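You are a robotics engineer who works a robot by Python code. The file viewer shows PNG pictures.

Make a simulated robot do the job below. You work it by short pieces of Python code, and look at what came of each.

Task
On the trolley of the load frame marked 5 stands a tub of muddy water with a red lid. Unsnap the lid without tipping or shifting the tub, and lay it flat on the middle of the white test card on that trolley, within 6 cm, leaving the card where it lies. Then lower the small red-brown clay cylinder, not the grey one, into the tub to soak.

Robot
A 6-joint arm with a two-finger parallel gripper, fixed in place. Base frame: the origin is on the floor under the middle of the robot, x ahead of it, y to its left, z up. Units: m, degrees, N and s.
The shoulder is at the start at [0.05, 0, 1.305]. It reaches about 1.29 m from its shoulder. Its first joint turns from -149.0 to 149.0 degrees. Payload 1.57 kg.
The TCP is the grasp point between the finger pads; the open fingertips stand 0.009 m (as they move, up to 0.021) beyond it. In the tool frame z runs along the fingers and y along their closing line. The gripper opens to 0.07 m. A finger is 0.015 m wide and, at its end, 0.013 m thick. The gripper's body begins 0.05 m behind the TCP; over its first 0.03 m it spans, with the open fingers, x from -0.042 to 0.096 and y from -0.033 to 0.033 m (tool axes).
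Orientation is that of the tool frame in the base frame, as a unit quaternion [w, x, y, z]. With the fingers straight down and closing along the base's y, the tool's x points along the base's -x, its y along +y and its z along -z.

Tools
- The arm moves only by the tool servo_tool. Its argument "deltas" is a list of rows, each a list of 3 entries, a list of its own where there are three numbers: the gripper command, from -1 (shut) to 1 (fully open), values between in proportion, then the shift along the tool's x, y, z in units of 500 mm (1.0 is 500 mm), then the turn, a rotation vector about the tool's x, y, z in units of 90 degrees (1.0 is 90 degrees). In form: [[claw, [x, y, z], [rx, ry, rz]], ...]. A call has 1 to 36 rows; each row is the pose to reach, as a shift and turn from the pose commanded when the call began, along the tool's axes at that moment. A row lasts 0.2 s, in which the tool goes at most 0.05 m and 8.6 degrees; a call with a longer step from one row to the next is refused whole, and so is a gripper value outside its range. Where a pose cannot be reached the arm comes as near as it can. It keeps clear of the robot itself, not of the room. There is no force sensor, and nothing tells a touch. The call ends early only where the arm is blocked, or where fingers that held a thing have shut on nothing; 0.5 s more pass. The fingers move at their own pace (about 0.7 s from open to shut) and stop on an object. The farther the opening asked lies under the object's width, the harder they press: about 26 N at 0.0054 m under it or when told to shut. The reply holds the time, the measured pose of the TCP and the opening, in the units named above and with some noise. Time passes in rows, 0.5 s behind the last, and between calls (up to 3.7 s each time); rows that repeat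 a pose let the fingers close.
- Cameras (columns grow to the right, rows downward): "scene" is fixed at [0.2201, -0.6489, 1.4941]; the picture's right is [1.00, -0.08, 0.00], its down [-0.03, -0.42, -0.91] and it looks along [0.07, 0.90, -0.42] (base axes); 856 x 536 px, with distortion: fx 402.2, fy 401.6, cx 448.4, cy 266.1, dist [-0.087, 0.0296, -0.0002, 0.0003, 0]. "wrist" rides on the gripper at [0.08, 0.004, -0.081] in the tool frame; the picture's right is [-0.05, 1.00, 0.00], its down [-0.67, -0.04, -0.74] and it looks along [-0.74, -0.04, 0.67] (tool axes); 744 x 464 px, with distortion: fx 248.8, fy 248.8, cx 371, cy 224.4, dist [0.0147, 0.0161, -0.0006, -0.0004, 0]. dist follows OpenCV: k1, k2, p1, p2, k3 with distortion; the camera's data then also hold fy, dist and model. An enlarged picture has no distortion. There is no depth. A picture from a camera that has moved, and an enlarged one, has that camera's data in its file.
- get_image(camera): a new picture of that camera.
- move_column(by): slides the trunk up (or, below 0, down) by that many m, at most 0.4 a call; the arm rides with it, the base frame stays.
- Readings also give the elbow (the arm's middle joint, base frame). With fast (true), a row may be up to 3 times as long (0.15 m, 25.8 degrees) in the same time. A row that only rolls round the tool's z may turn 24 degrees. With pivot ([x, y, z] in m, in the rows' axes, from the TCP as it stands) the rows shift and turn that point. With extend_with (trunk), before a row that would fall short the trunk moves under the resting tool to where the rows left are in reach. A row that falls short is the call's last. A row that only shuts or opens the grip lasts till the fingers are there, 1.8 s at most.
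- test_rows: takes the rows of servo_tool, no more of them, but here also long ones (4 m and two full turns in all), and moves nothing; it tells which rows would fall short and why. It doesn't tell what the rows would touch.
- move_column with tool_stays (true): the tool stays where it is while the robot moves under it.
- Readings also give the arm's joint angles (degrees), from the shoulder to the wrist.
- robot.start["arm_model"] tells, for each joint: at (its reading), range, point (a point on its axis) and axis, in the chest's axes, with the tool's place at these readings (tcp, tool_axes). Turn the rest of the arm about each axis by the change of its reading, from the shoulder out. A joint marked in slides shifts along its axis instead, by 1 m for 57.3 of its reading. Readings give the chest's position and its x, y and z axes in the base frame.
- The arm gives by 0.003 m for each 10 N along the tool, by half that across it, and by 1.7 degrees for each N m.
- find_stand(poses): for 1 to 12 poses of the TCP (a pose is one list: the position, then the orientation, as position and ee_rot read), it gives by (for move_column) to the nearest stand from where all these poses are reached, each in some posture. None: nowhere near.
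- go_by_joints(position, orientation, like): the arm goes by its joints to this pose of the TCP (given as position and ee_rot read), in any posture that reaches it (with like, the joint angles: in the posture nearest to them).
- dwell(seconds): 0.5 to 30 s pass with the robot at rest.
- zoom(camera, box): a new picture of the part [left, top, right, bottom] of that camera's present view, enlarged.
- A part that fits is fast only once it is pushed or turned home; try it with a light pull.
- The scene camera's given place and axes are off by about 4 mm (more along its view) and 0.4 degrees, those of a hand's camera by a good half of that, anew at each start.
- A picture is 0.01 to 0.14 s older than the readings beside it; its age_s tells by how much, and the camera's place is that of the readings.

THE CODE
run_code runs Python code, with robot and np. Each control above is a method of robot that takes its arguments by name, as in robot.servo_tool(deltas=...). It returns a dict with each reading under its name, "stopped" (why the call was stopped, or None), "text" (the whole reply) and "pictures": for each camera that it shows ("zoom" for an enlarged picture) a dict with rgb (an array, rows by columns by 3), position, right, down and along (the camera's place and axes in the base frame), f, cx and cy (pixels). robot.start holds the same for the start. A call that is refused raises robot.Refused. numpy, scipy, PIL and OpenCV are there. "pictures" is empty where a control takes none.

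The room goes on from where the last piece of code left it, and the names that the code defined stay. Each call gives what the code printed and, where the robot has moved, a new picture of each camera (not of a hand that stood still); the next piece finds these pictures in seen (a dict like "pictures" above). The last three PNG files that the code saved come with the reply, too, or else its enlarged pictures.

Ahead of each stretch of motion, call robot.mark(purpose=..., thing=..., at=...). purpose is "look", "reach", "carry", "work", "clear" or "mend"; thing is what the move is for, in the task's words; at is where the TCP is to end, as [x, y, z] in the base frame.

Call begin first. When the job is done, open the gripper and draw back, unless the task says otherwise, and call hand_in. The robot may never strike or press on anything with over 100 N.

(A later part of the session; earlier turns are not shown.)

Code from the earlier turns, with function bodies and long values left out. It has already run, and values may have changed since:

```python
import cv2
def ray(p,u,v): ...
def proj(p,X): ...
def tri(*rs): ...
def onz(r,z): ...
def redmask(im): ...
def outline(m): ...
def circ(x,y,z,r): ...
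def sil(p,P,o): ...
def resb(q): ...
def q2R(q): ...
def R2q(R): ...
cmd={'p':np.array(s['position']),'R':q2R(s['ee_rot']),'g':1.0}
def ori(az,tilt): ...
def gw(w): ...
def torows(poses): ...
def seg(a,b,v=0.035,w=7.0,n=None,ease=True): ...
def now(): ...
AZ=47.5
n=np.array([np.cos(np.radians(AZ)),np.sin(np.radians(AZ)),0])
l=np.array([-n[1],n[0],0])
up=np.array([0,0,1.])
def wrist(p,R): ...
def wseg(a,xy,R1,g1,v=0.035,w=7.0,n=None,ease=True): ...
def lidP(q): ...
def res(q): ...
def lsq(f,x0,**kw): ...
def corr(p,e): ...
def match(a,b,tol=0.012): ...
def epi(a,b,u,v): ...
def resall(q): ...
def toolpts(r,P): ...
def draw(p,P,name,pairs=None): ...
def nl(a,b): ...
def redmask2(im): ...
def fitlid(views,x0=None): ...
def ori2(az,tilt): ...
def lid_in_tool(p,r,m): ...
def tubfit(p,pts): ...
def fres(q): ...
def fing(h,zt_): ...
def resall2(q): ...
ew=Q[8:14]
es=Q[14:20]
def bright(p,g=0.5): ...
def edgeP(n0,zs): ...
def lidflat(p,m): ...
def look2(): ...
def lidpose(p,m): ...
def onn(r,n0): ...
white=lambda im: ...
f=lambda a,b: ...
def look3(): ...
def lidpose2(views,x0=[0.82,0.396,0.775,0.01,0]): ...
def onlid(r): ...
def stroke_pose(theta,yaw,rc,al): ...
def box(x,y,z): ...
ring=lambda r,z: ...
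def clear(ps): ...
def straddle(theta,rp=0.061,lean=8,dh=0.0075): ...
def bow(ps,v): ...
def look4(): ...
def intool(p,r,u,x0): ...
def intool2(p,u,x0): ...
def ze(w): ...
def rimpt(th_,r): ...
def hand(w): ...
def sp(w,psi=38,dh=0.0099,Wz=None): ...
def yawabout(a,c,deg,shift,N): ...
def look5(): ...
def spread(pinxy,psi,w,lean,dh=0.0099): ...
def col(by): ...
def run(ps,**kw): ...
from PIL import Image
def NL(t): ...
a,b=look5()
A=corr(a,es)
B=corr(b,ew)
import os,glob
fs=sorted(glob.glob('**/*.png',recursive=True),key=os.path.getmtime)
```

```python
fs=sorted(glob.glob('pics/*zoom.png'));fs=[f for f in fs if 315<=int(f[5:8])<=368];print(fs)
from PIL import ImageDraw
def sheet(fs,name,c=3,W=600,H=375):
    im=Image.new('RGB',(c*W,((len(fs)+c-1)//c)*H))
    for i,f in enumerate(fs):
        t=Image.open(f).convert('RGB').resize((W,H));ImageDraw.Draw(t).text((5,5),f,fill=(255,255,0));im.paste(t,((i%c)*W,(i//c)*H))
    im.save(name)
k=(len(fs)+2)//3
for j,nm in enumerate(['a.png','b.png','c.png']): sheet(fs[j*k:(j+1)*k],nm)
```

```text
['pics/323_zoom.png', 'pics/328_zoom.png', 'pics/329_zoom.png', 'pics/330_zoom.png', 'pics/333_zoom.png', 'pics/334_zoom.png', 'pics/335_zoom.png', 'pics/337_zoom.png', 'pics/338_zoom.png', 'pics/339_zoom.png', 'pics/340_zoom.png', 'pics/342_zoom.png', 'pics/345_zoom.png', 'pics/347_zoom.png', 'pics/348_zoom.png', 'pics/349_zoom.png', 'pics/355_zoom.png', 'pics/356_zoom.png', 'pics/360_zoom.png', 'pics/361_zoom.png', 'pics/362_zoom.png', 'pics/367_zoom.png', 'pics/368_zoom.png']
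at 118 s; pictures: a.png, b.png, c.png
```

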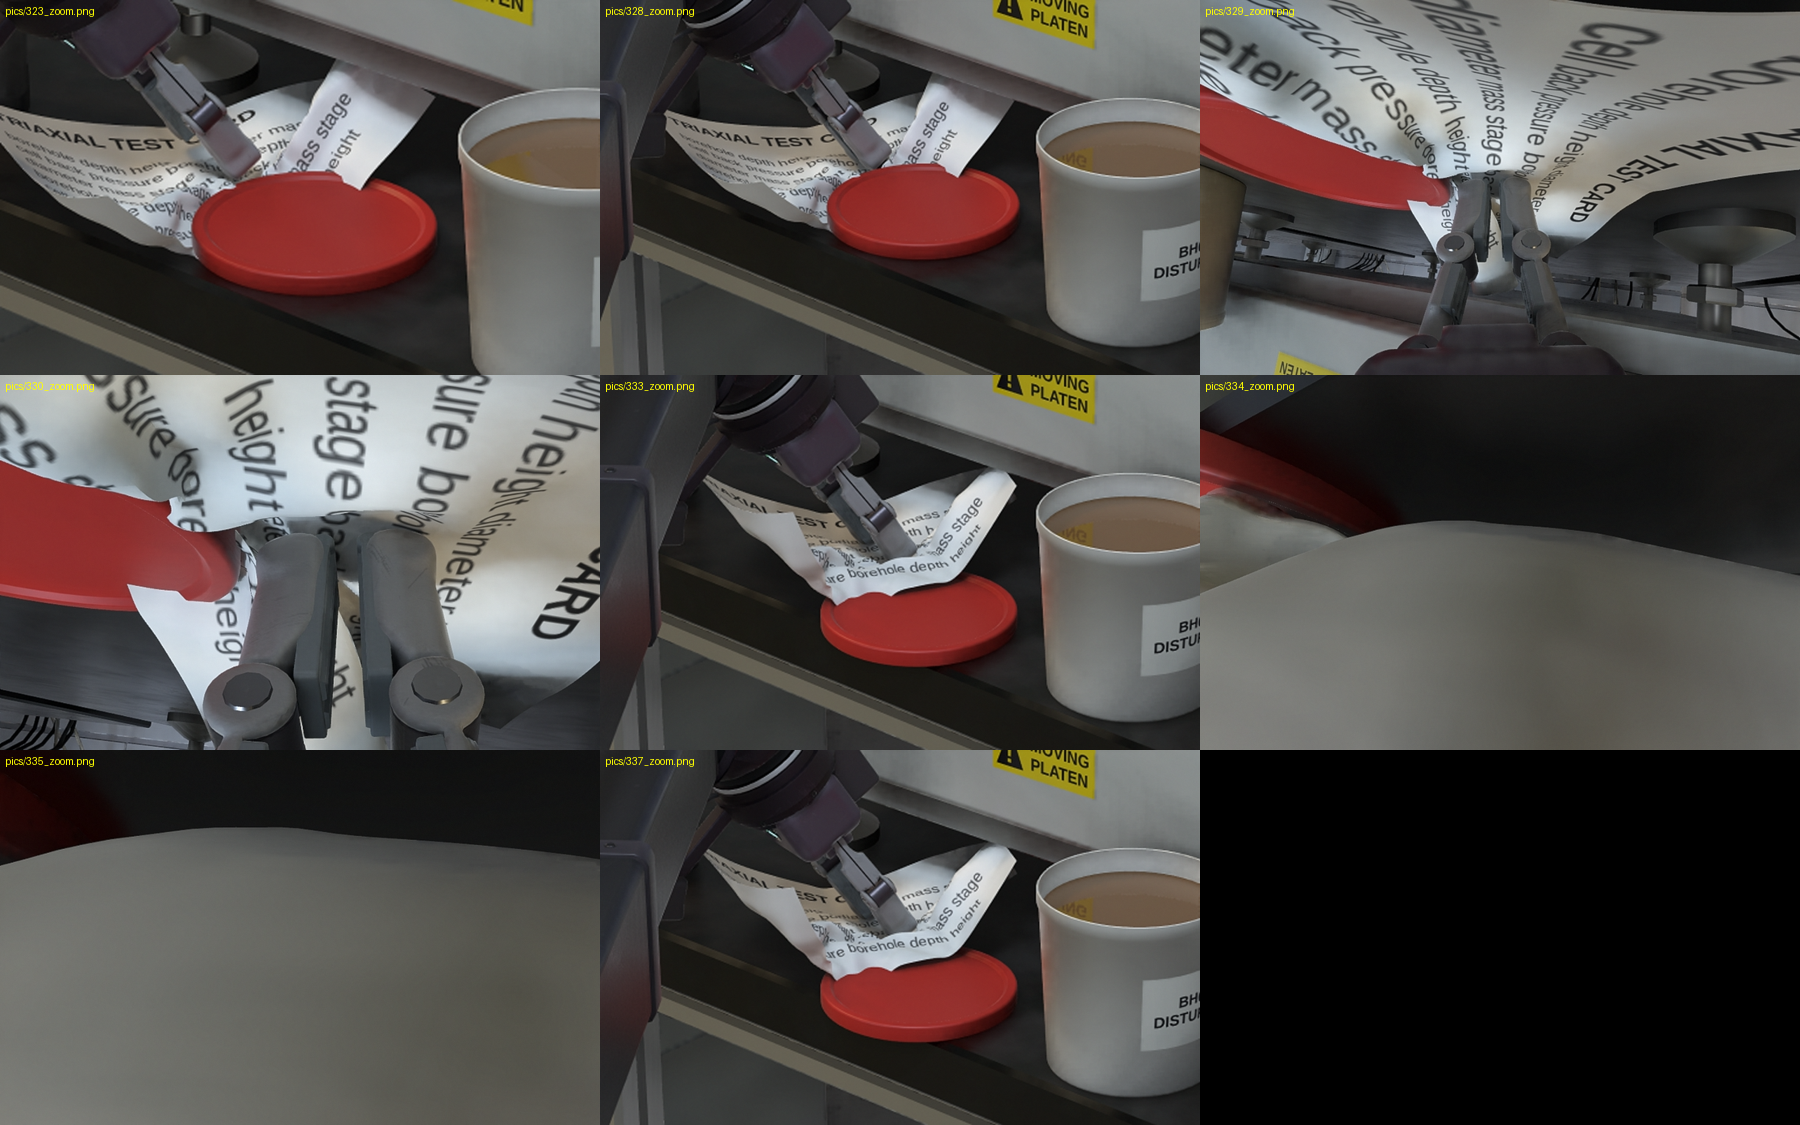

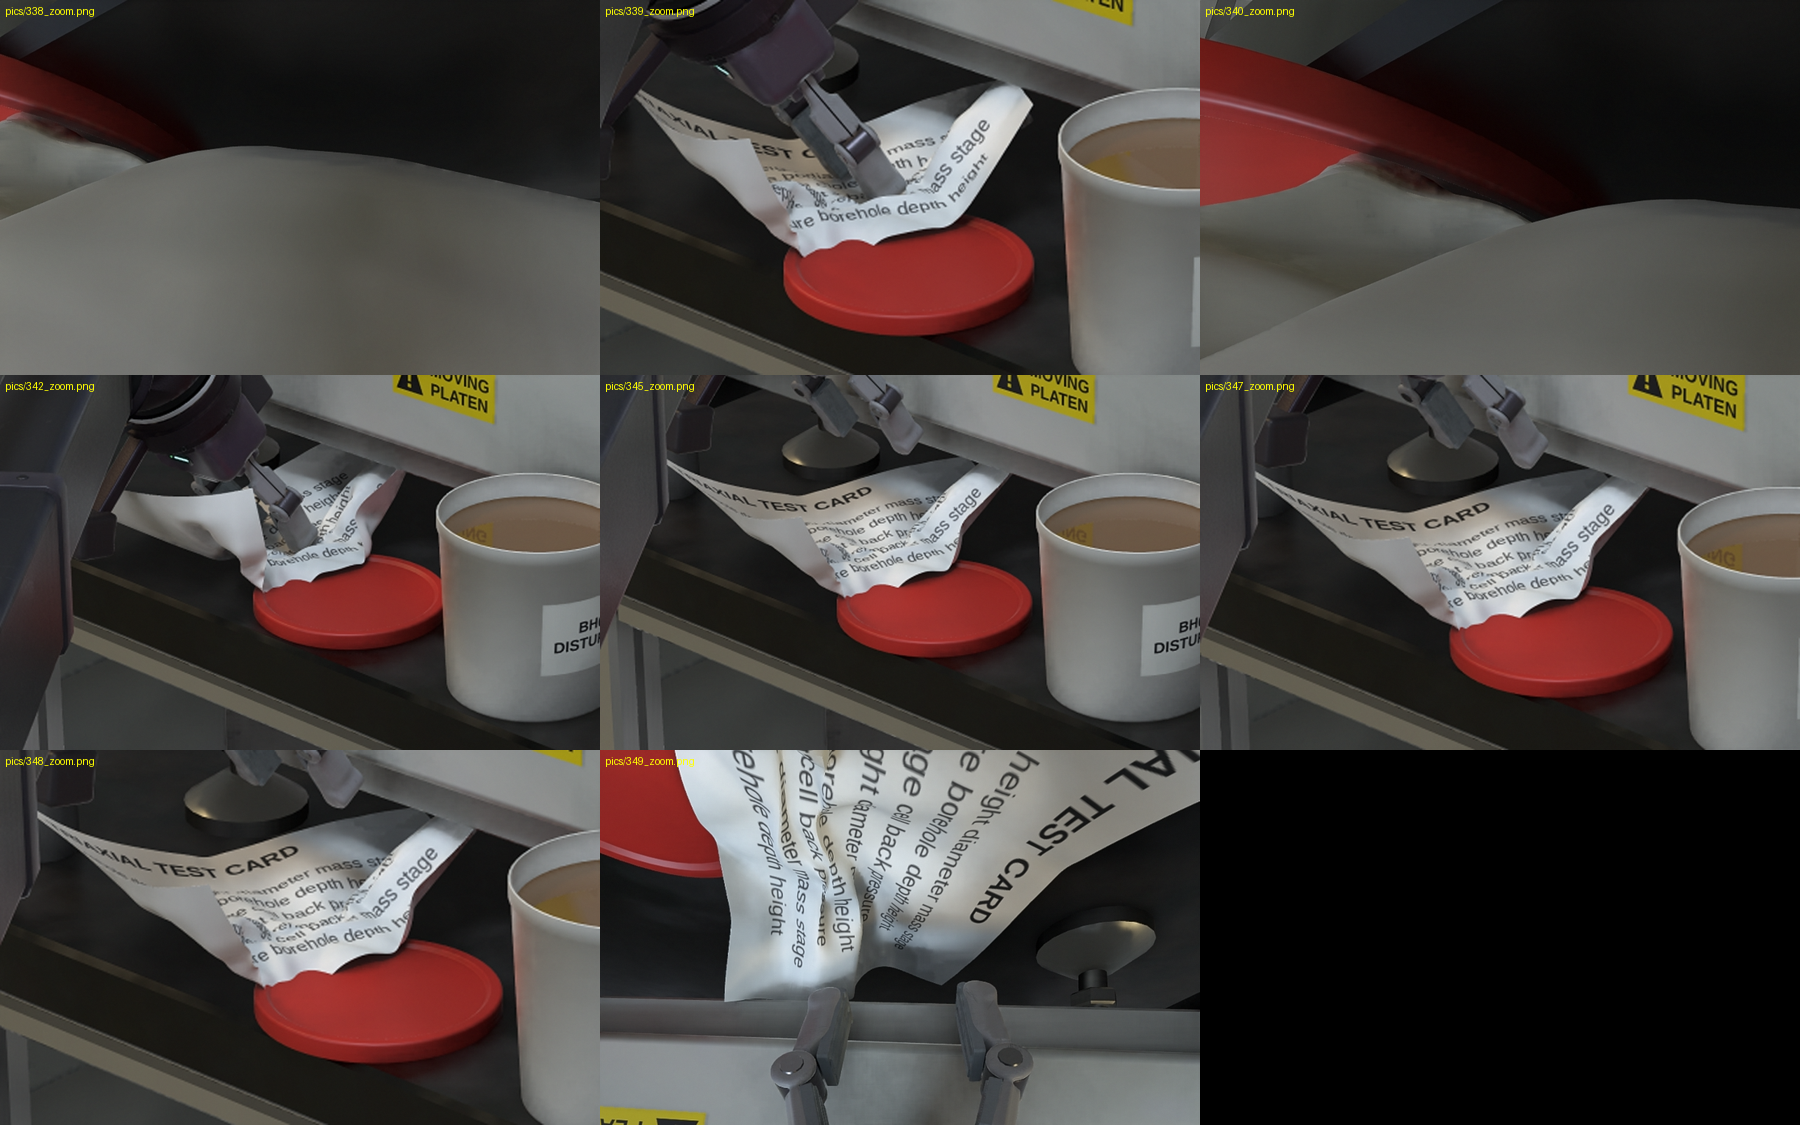

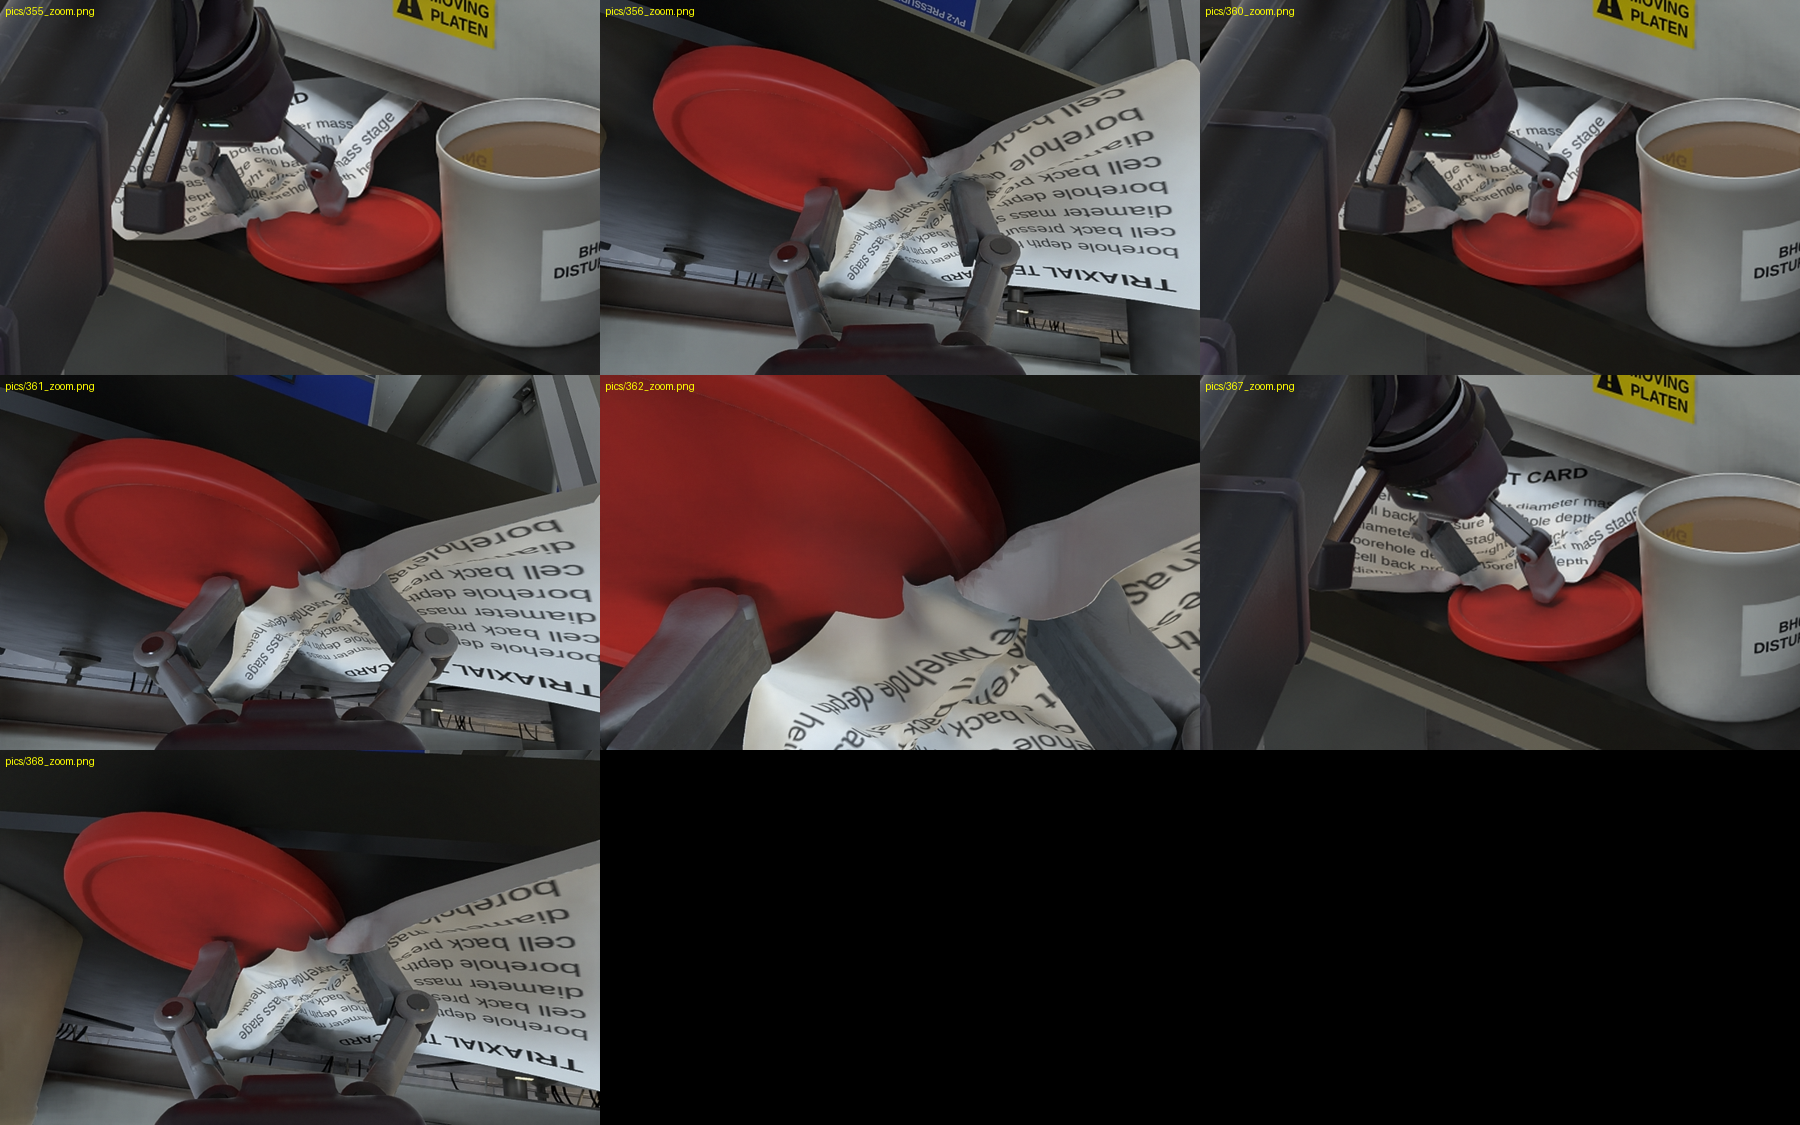

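```python
fs=sorted(glob.glob('pics/*.png'));f1=[f for f in fs if int(f[5:8])<=135 and 'scene' not in f];print(len(f1))
k=(len(f1)+2)//3
for j,nm in enumerate(['a.png','b.png','c.png']): sheet(f1[j*k:(j+1)*k],nm,c=6,W=320,H=200)
```

```text
76
at 118 s; pictures: a.png, b.png, c.png
```

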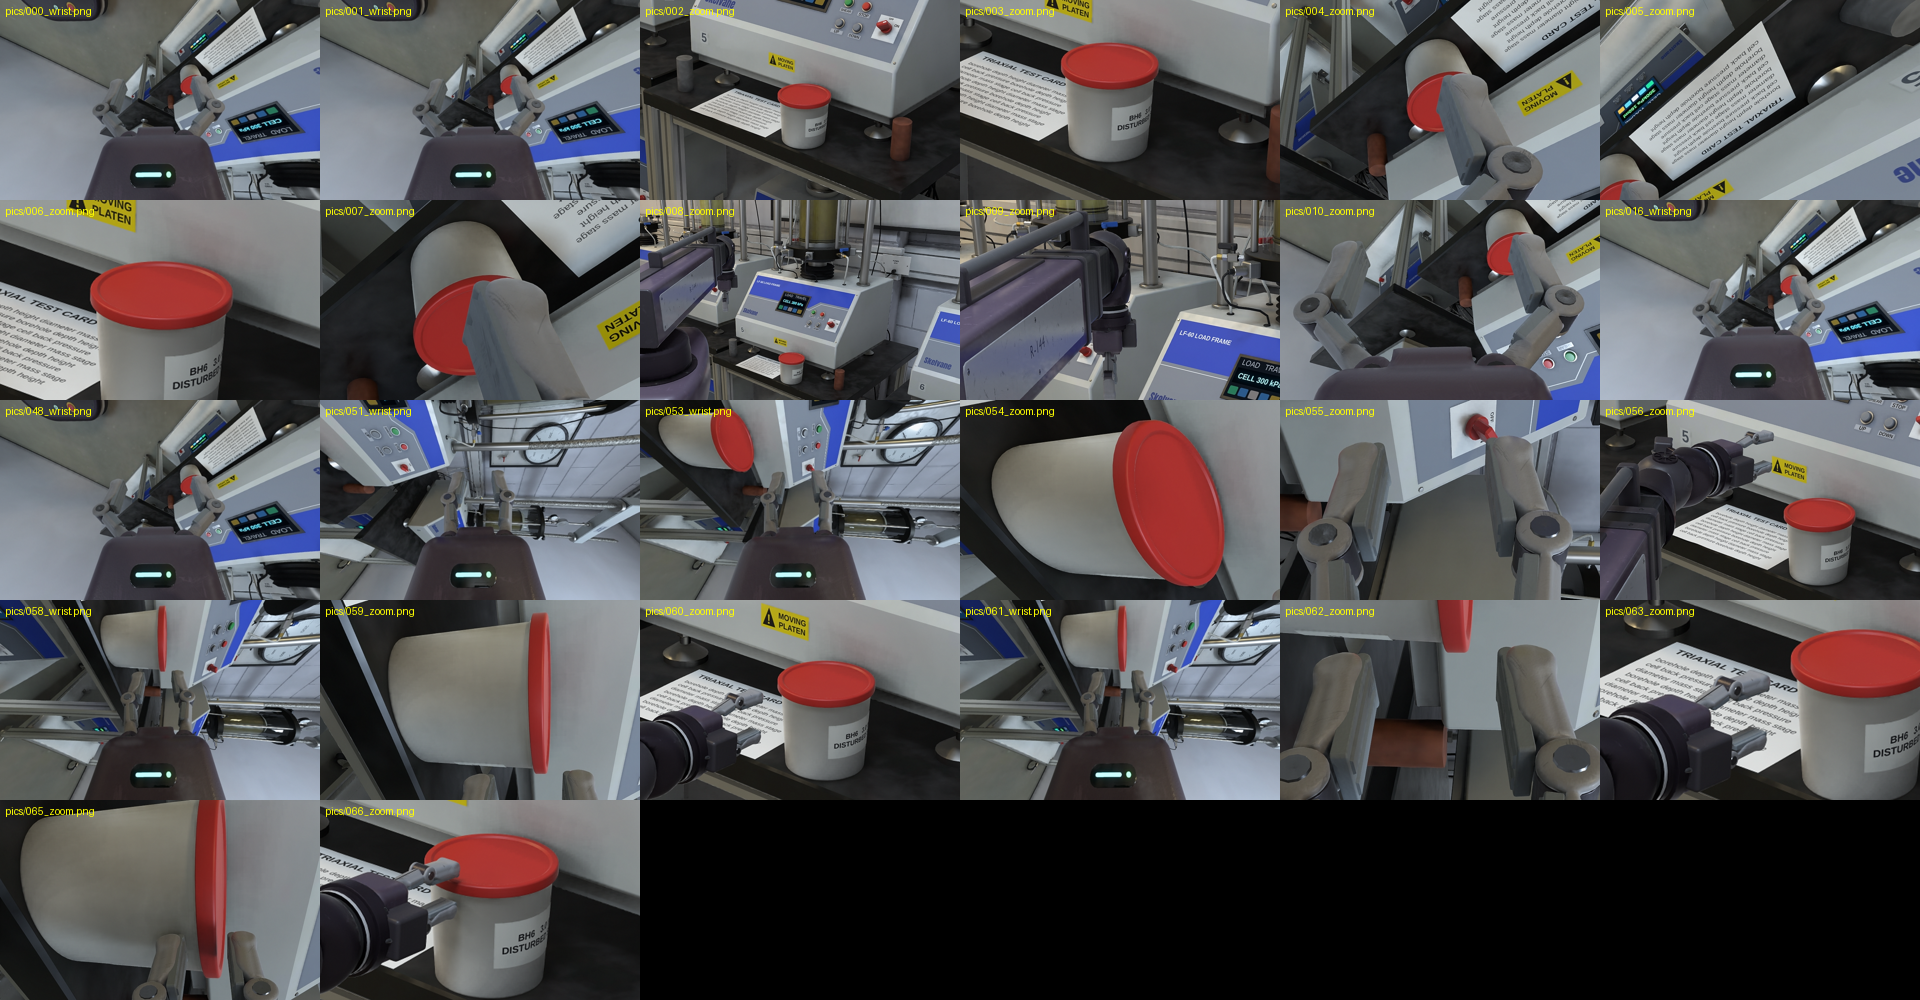

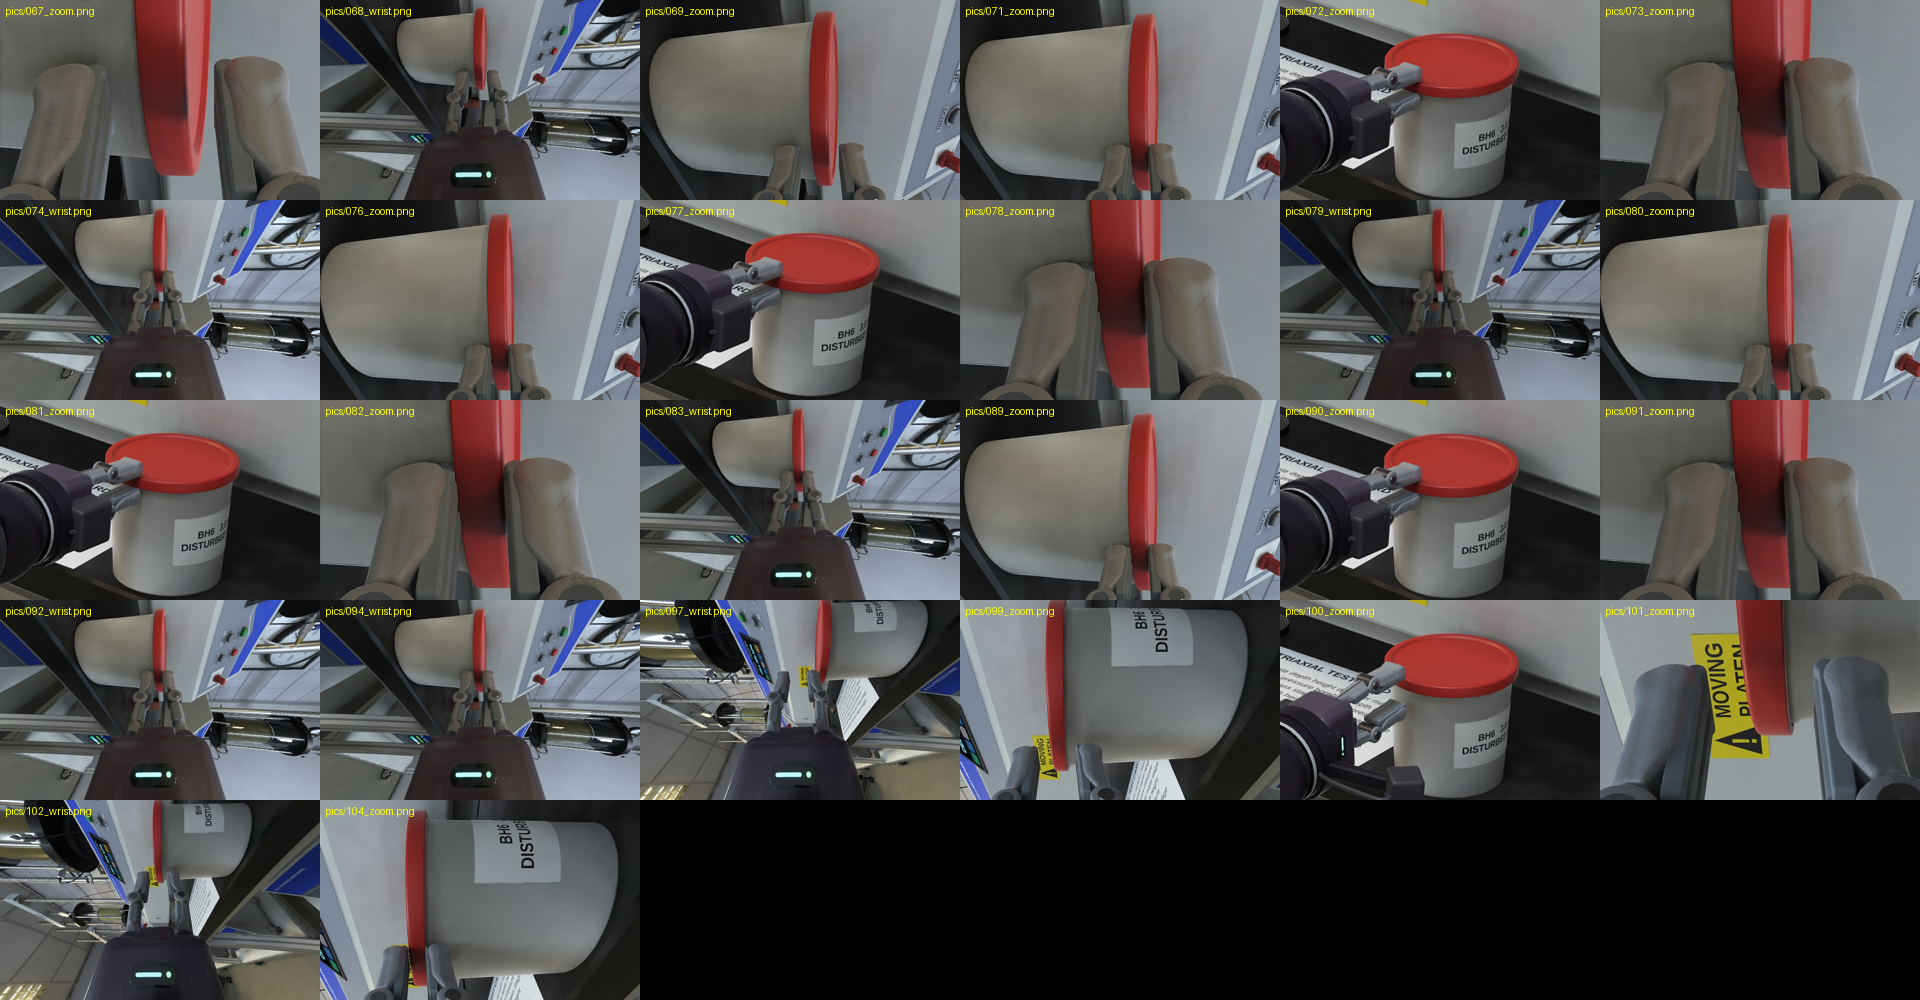

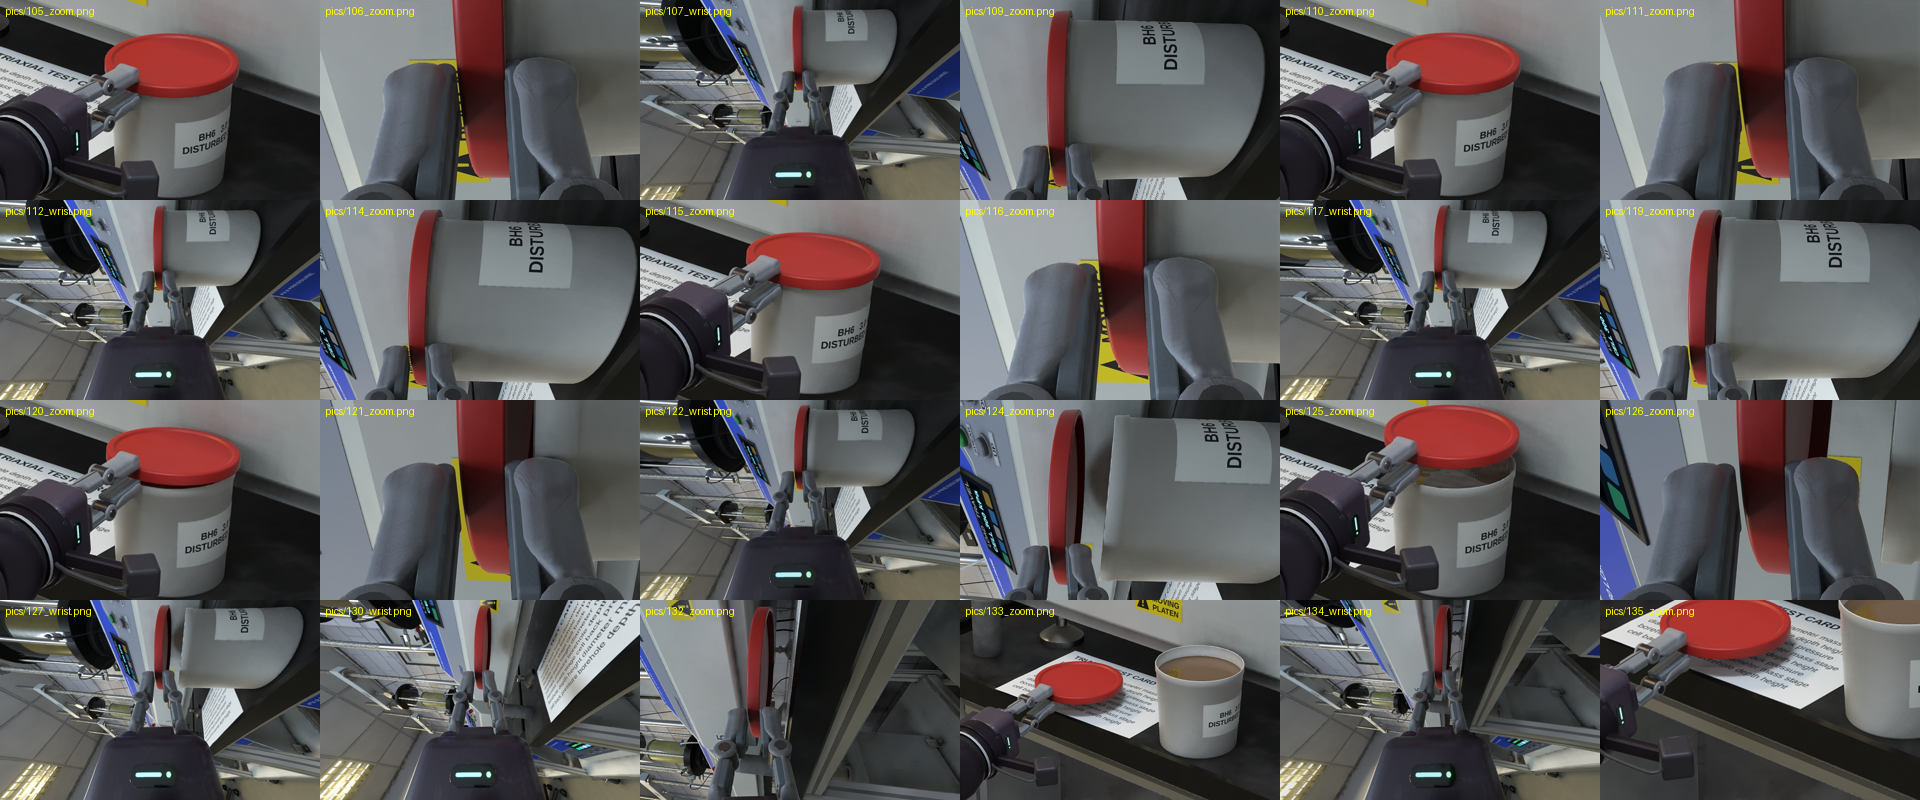

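```python
im=np.array(Image.open('pics/005_zoom.png').convert('RGB'));print(im.shape)
g=cv2.cvtColor(im,cv2.COLOR_RGB2GRAY);m=cv2.morphologyEx((g>120).astype(np.uint8),cv2.MORPH_CLOSE,np.ones((7,7)))
_,lab=cv2.connectedComponents(m);mm=(lab==lab[230,300]).astype(np.uint8);c=max(cv2.findContours(mm,0,1)[0],key=cv2.contourArea);q=cv2.approxPolyDP(c,10,True)[:,0];print(q)
Image.fromarray(im).save('a.png')
```

```text
(462, 744, 3)
[[375  49]
 [ 67 315]
 [169 416]
 [454 225]]
at 118 s; pictures: a.png
```

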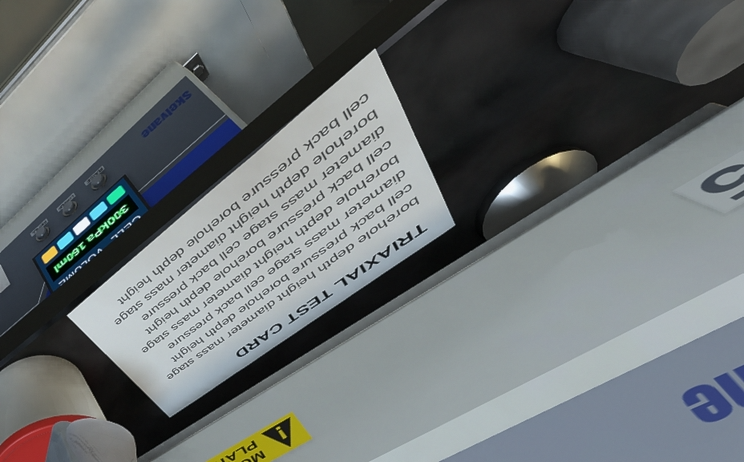

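```python
H=cv2.getPerspectiveTransform(np.float32([[455,225],[169,417],[67,315],[375,48]]),np.float32([[0,0],[1050,0],[1050,740],[0,740]]))
tex=cv2.warpPerspective(im,H,(1050,740),flags=cv2.INTER_CUBIC);Image.fromarray(tex).save('a.png')
z4=robot.zoom(camera='scene',box=[424,258,448,273])['pictures']['zoom'];Image.fromarray(z4['rgb']).save('b.png')
z5=robot.zoom(camera='wrist',box=[310,60,440,170])['pictures']['zoom'];Image.fromarray(z5['rgb']).save('c.png')
```

```text
at 118 s; pictures: a.png, b.png, c.png
```

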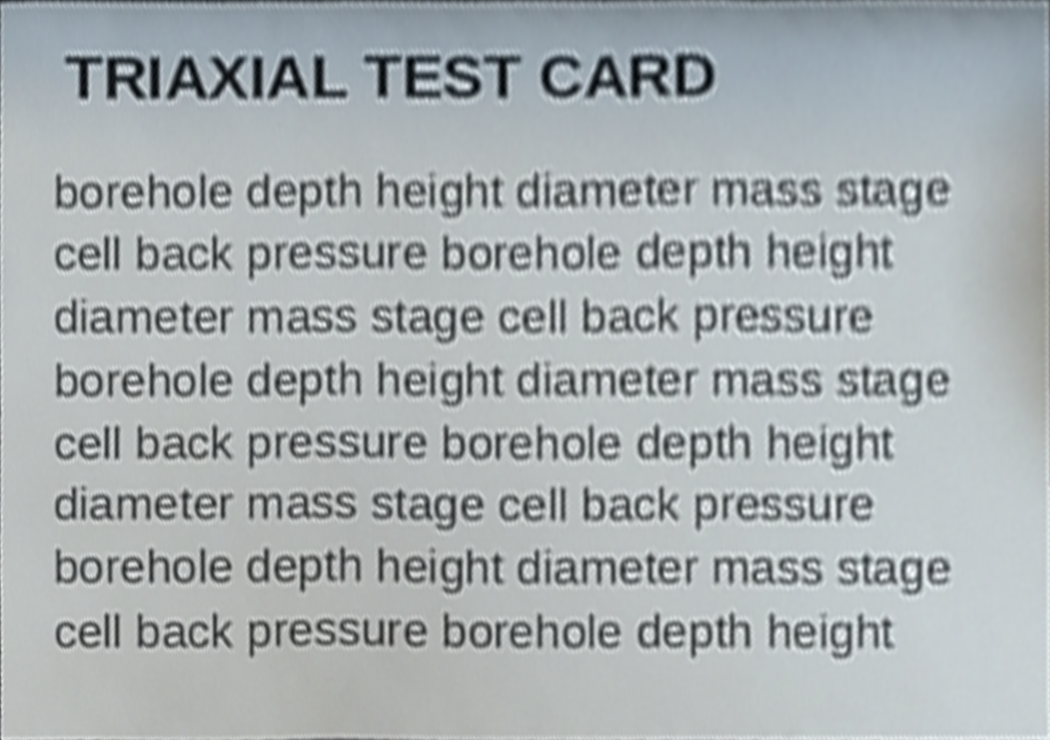

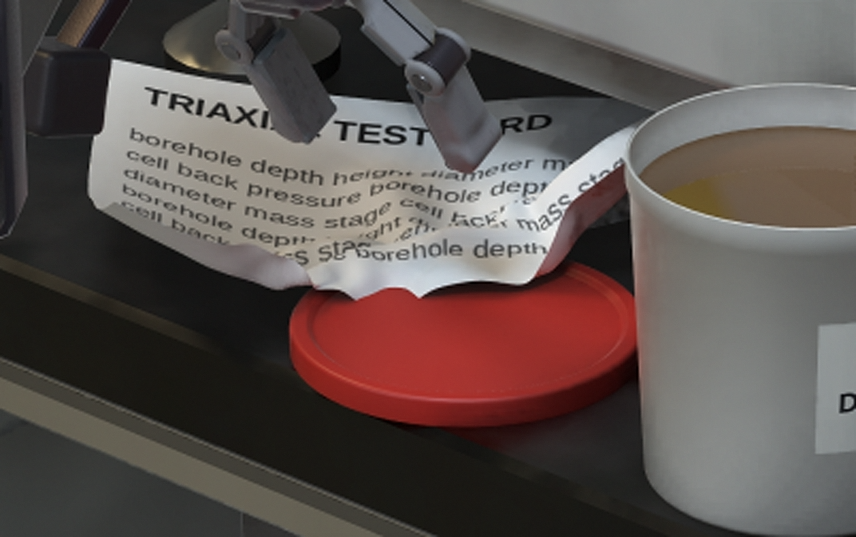

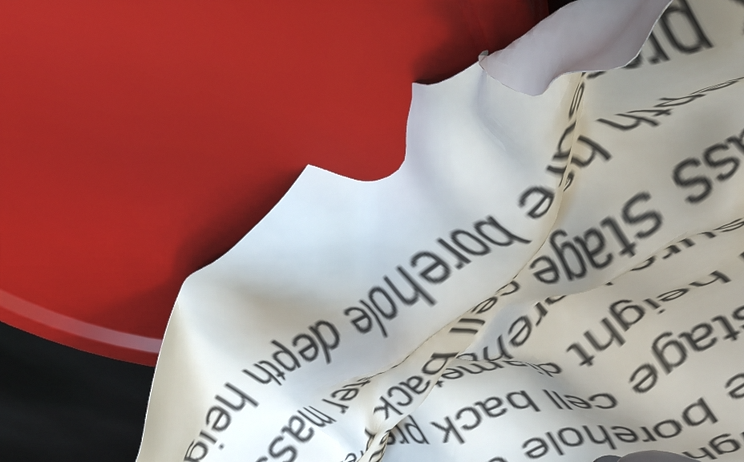

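```python
x,sd=lidflat(z4,lambda o:(o[:,1]>312)&(o[:,0]<628));print(x,sd)
zb=robot.zoom(camera='wrist',box=[170,0,450,170])['pictures']['zoom']
Lp,LR=lidpose2([(corr(z4,es),lambda o:(o[:,1]>312)&(o[:,0]<628)),(corr(zb,ew),lambda o:(o[:,1]>4)&((o[:,0]<400)|(o[:,1]<150)))],[0.834,0.345,0.769,0,0])
Rs=ori2(AZ,-2)
ps=wseg(now(),nl(0.735,0.345),Rs,gw(0.022),v=0.04,w=7)
print(len(ps),NL(ps[-1][0]));print([NL(p).tolist() for p,_,_ in ps[::2]])
print(robot.test_rows(deltas=torows(ps))['text']);clear(ps)
```

```text
[0.83561793 0.34778522] 5.48258863569417
[0.8355 0.346  0.7695] [-0.2 -0.4] 0.5942283723933304
17 [0.735  0.345  1.0019]
[[0.8328, 0.3735, 0.8331], [0.8285, 0.3564, 0.8449], [0.8228, 0.3387, 0.8633], [0.8148, 0.3251, 0.888], [0.8034, 0.3185, 0.9164], [0.7881, 0.3197, 0.9451], [0.7696, 0.3267, 0.9704], [0.7506, 0.3364, 0.9897], [0.735, 0.345, 1.0019]]
every row is in reach
gap to frame 0.0471 gap to tub 0.0271 lowest 0.8088
at 118 s; pictures: scene, wrist, 383_zoom.png
```

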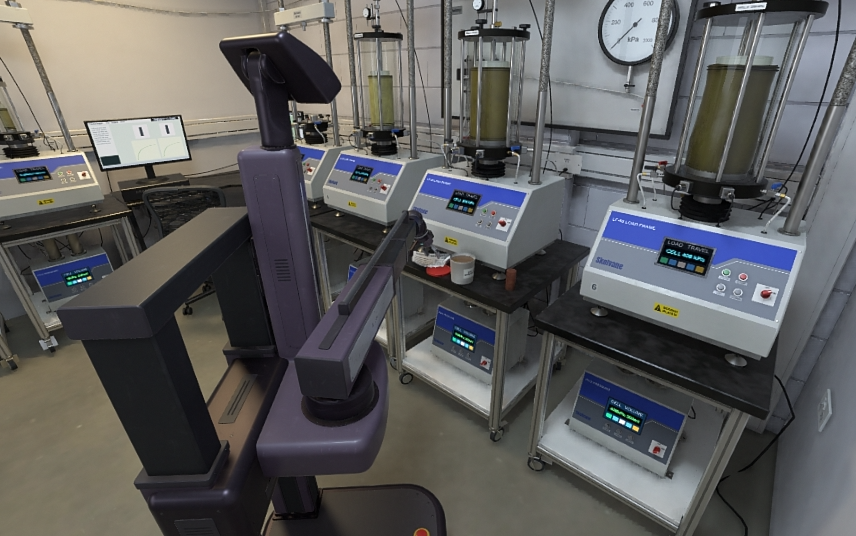

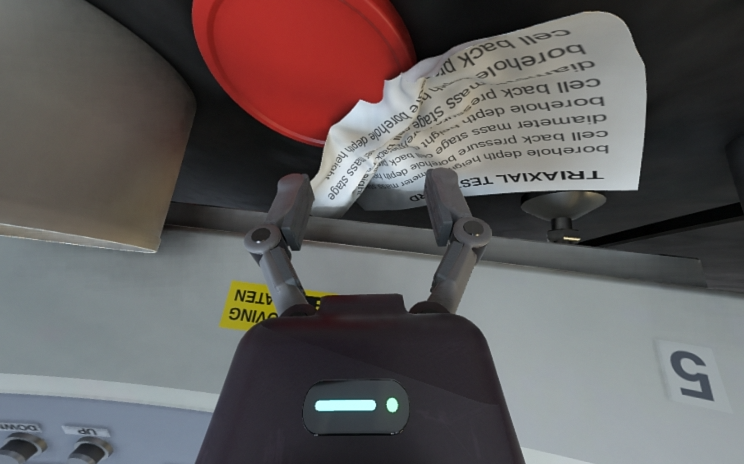

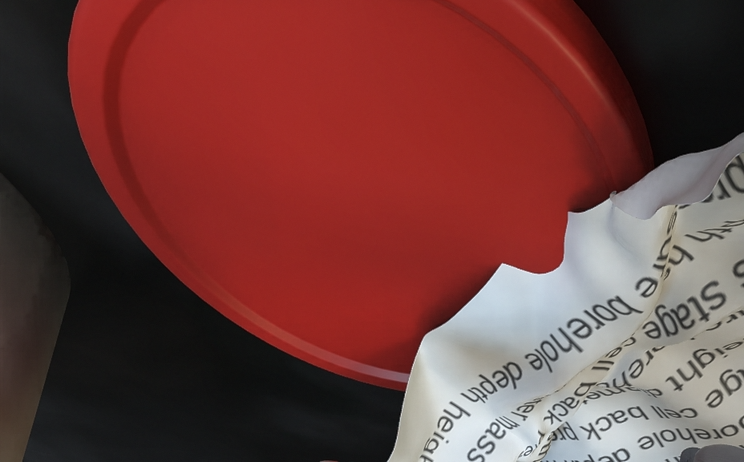

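```python
from scipy.optimize import brentq
def spB(B,psi,w,lean,dh,zp):
    u=n*np.cos(np.radians(psi))+l*np.sin(np.radians(psi))
    p,R=spread(B+u*np.sqrt((w+0.010)**2-dh**2),psi,w,lean,dh);return p+up*zp,R,gw(w)
def spW(B,psi,w,dh,zp,Wz):
    f=lambda a:wrist(*spB(B,psi,w,a,dh,zp)[:2])[2]-Wz
    a=brentq(f,2,45);return spB(B,psi,w,a,dh,zp),a
Bp=nl(0.8275,0.3675);PSI=72;DH=0.0085;ZP=0.7608
P0=spB(Bp,PSI,0.036,19,DH,ZP);Wz=wrist(*P0[:2])[2];print(Wz,wrist(cmd['p'],cmd['R'])[2])
st=[spW(Bp,PSI,w_,DH,ZP,Wz) for w_ in np.linspace(0.036,0.064,8)];print([round(a,1) for _,a in st]);clear([s for s,_ in st])
ps=wseg(now(),P0[0],P0[1],P0[2]);print(len(ps),robot.test_rows(deltas=torows(ps))['text']);clear(ps)
def tips(P,w_):
    p,R,_=P;return np.array([p+R.apply([sx*0.007,sg*(w_/2+dy),ze(w_)]) for sg in (1,-1) for sx in (1,-1) for dy in (0,0.011)])
draw(corr(zb,ew),np.r_[tips(P0,0.036)],'a.png');draw(corr(z4,es),np.r_[tips(P0,0.036),tips(st[-1][0],0.064)],'b.png')
```

```text
0.958572276026458 0.9954356902754142
[19.0, 18.8, 18.4, 17.8, 16.9, 15.7, 14.2, 12.0]
gap to frame 0.0168 gap to tub 0.076 lowest 0.7599
3 every row is in reach
gap to frame 0.03 gap to tub 0.0665 lowest 0.7968
at 118 s; pictures: scene, wrist, a.png, b.png
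```

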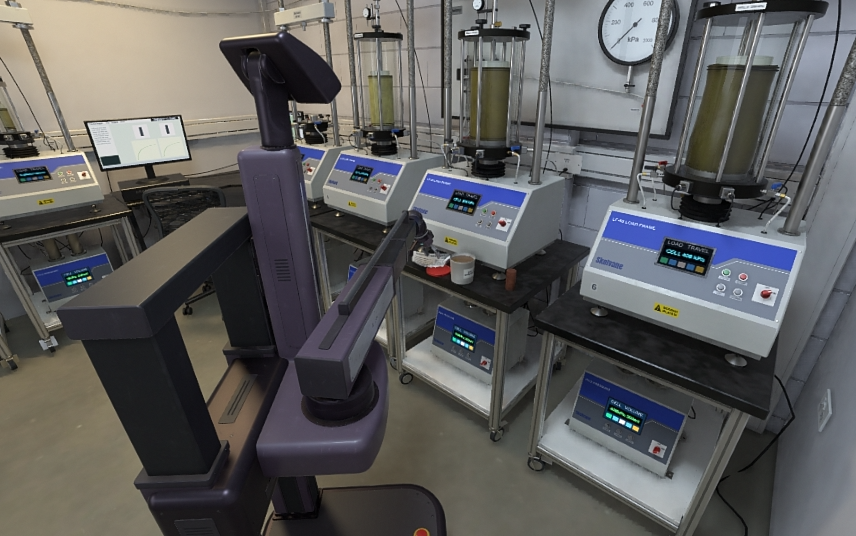

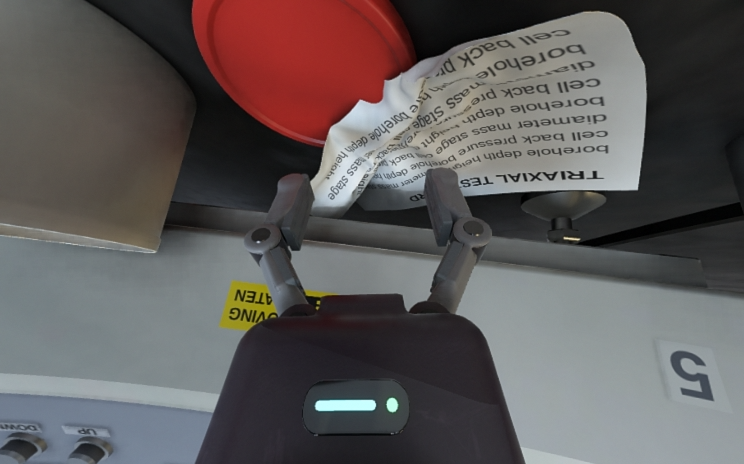

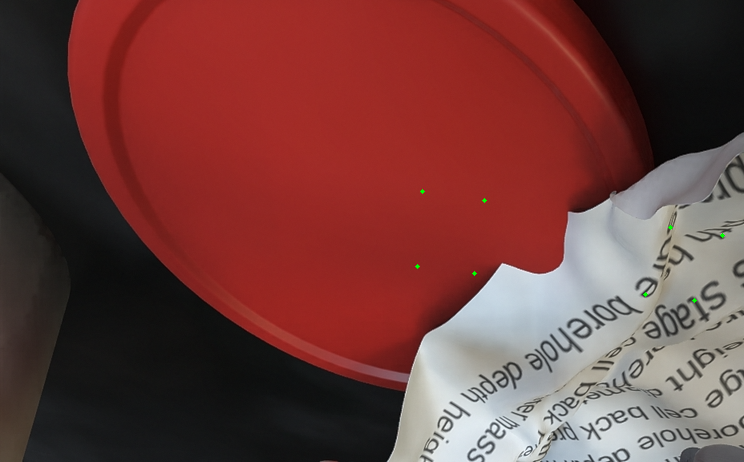

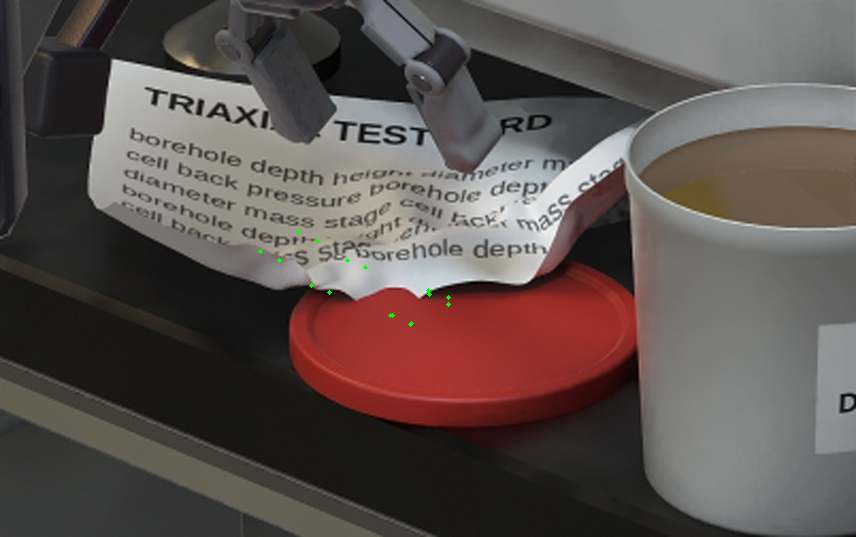

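```python
robot.mark(purpose='mend',thing='white test card',at=P0[0].tolist())
r=run(ps)
r=col(P0[0][2]+0.0006-r['position'][2])
print('target z',P0[0][2]);a,b=look5()
```

```text
clock: 119.6
position: [0.2759, 0.8761, 0.821]
ee_rot: [0.179, -0.263, 0.947, -0.039]
width: 0.036
joint angles: [-79.7, 0.0, 11.6, 11.6, -20.6, -85.1, 49.5]
elbow: [0.1918, 0.7734, 0.9967]
joints allow a turn about the tool's z of: [120.0, -220.0]
trunk travel left (down, up): [-0.49, 0.48]
chest position: [-0.0004, 0.0007, 0.9953]
chest axes: [[1.0, 0.0, 0.0002], [0.0, 1.0, -0.0002], [-0.0002, 0.0002, 1.0]]
stopped None err mm [-0.8 -0.6 -1.2] deg [-0.42  0.15  0.22]
clock: 120.7
position: [0.276, 0.8758, 0.7864]
ee_rot: [0.18, -0.264, 0.947, -0.038]
width: 0.036
joint angles: [-79.7, 0.0, 11.7, 11.6, -20.7, -85.1, 49.5]
elbow: [0.195, 0.7748, 0.9597]
trunk travel left (down, up): [-0.455, 0.515]
chest position: [-0.0012, 0.0006, 0.9598]
chest axes: [[1.0, 0.0, 0.0002], [0.0, 1.0, -0.0001], [-0.0002, 0.0001, 1.0]]
stopped None err mm [-0.7 -0.9 -0.8]
target z 0.7853607274884133
at 121 s; pictures: scene, wrist, 390_zoom.png, 391_zoom.png
```

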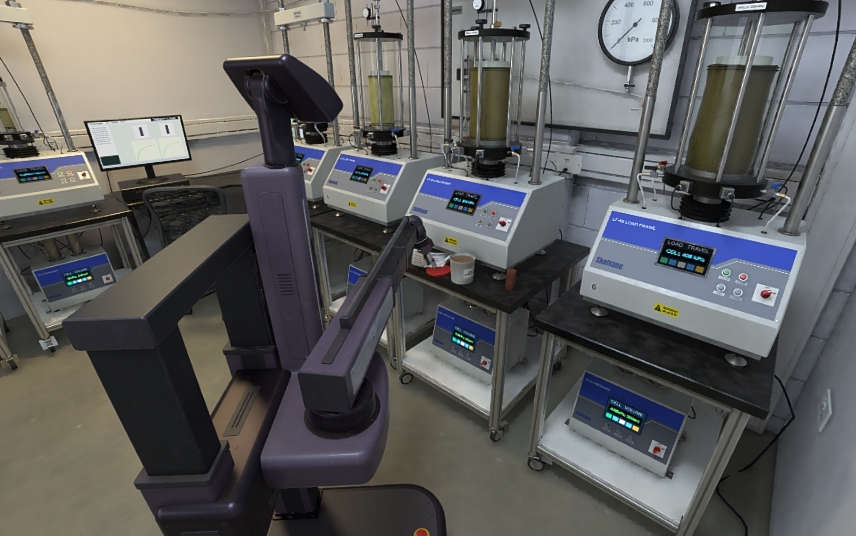

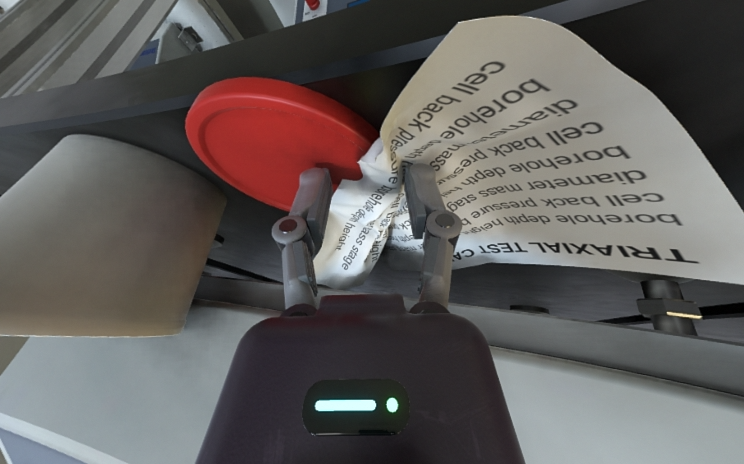

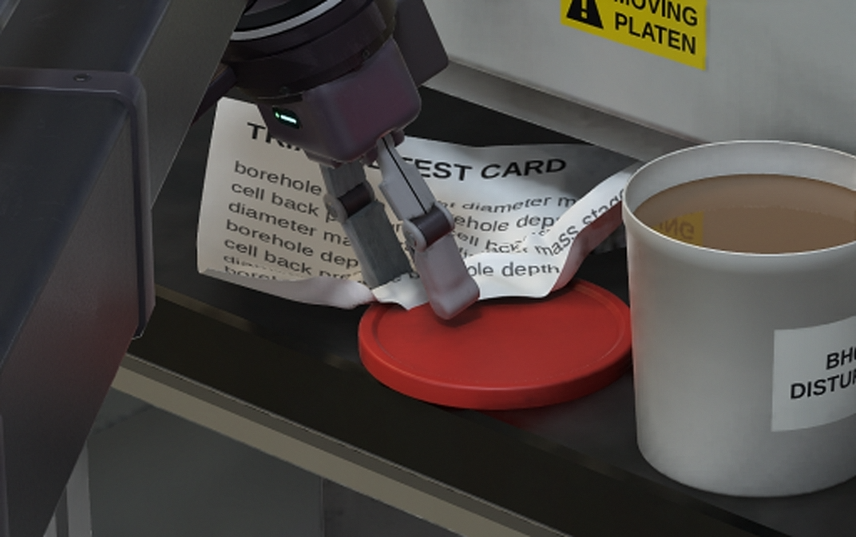

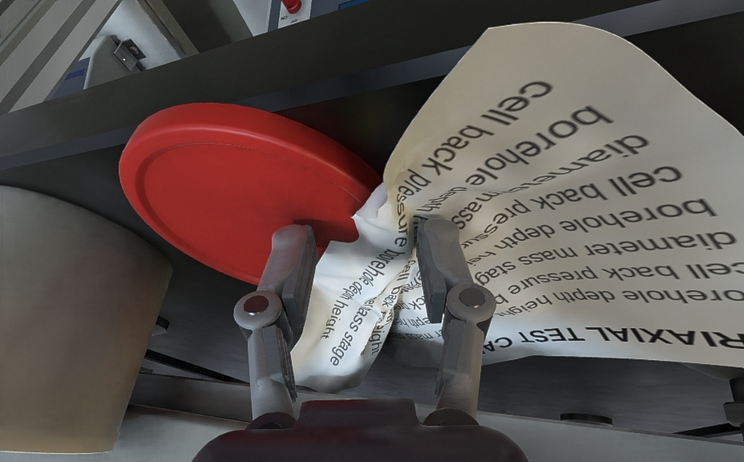

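```python
r=col(-0.0014)
dz=cmd['p'][2]-P0[0][2];print('dz',dz,r['position'][2]-P0[0][2])
z1=robot.zoom(camera='wrist',box=[270,110,470,260])['pictures']['zoom']
```

```text
clock: 121.5
position: [0.2761, 0.8757, 0.787]
ee_rot: [0.18, -0.264, 0.947, -0.038]
width: 0.036
joint angles: [-79.7, 0.0, 11.7, 11.7, -20.6, -85.1, 49.4]
elbow: [0.1892, 0.774, 0.9593]
trunk travel left (down, up): [-0.454, 0.516]
chest position: [-0.0005, -0.0004, 0.9594]
chest axes: [[1.0, 0.0, 0.0002], [0.0, 1.0, 0.0002], [-0.0002, -0.0002, 1.0]]
stopped None err mm [-0.6 -1.   1.2]
dz 0.00042414173736970984 0.0016392725115866869
at 121 s; pictures: scene, wrist, 394_zoom.png
```

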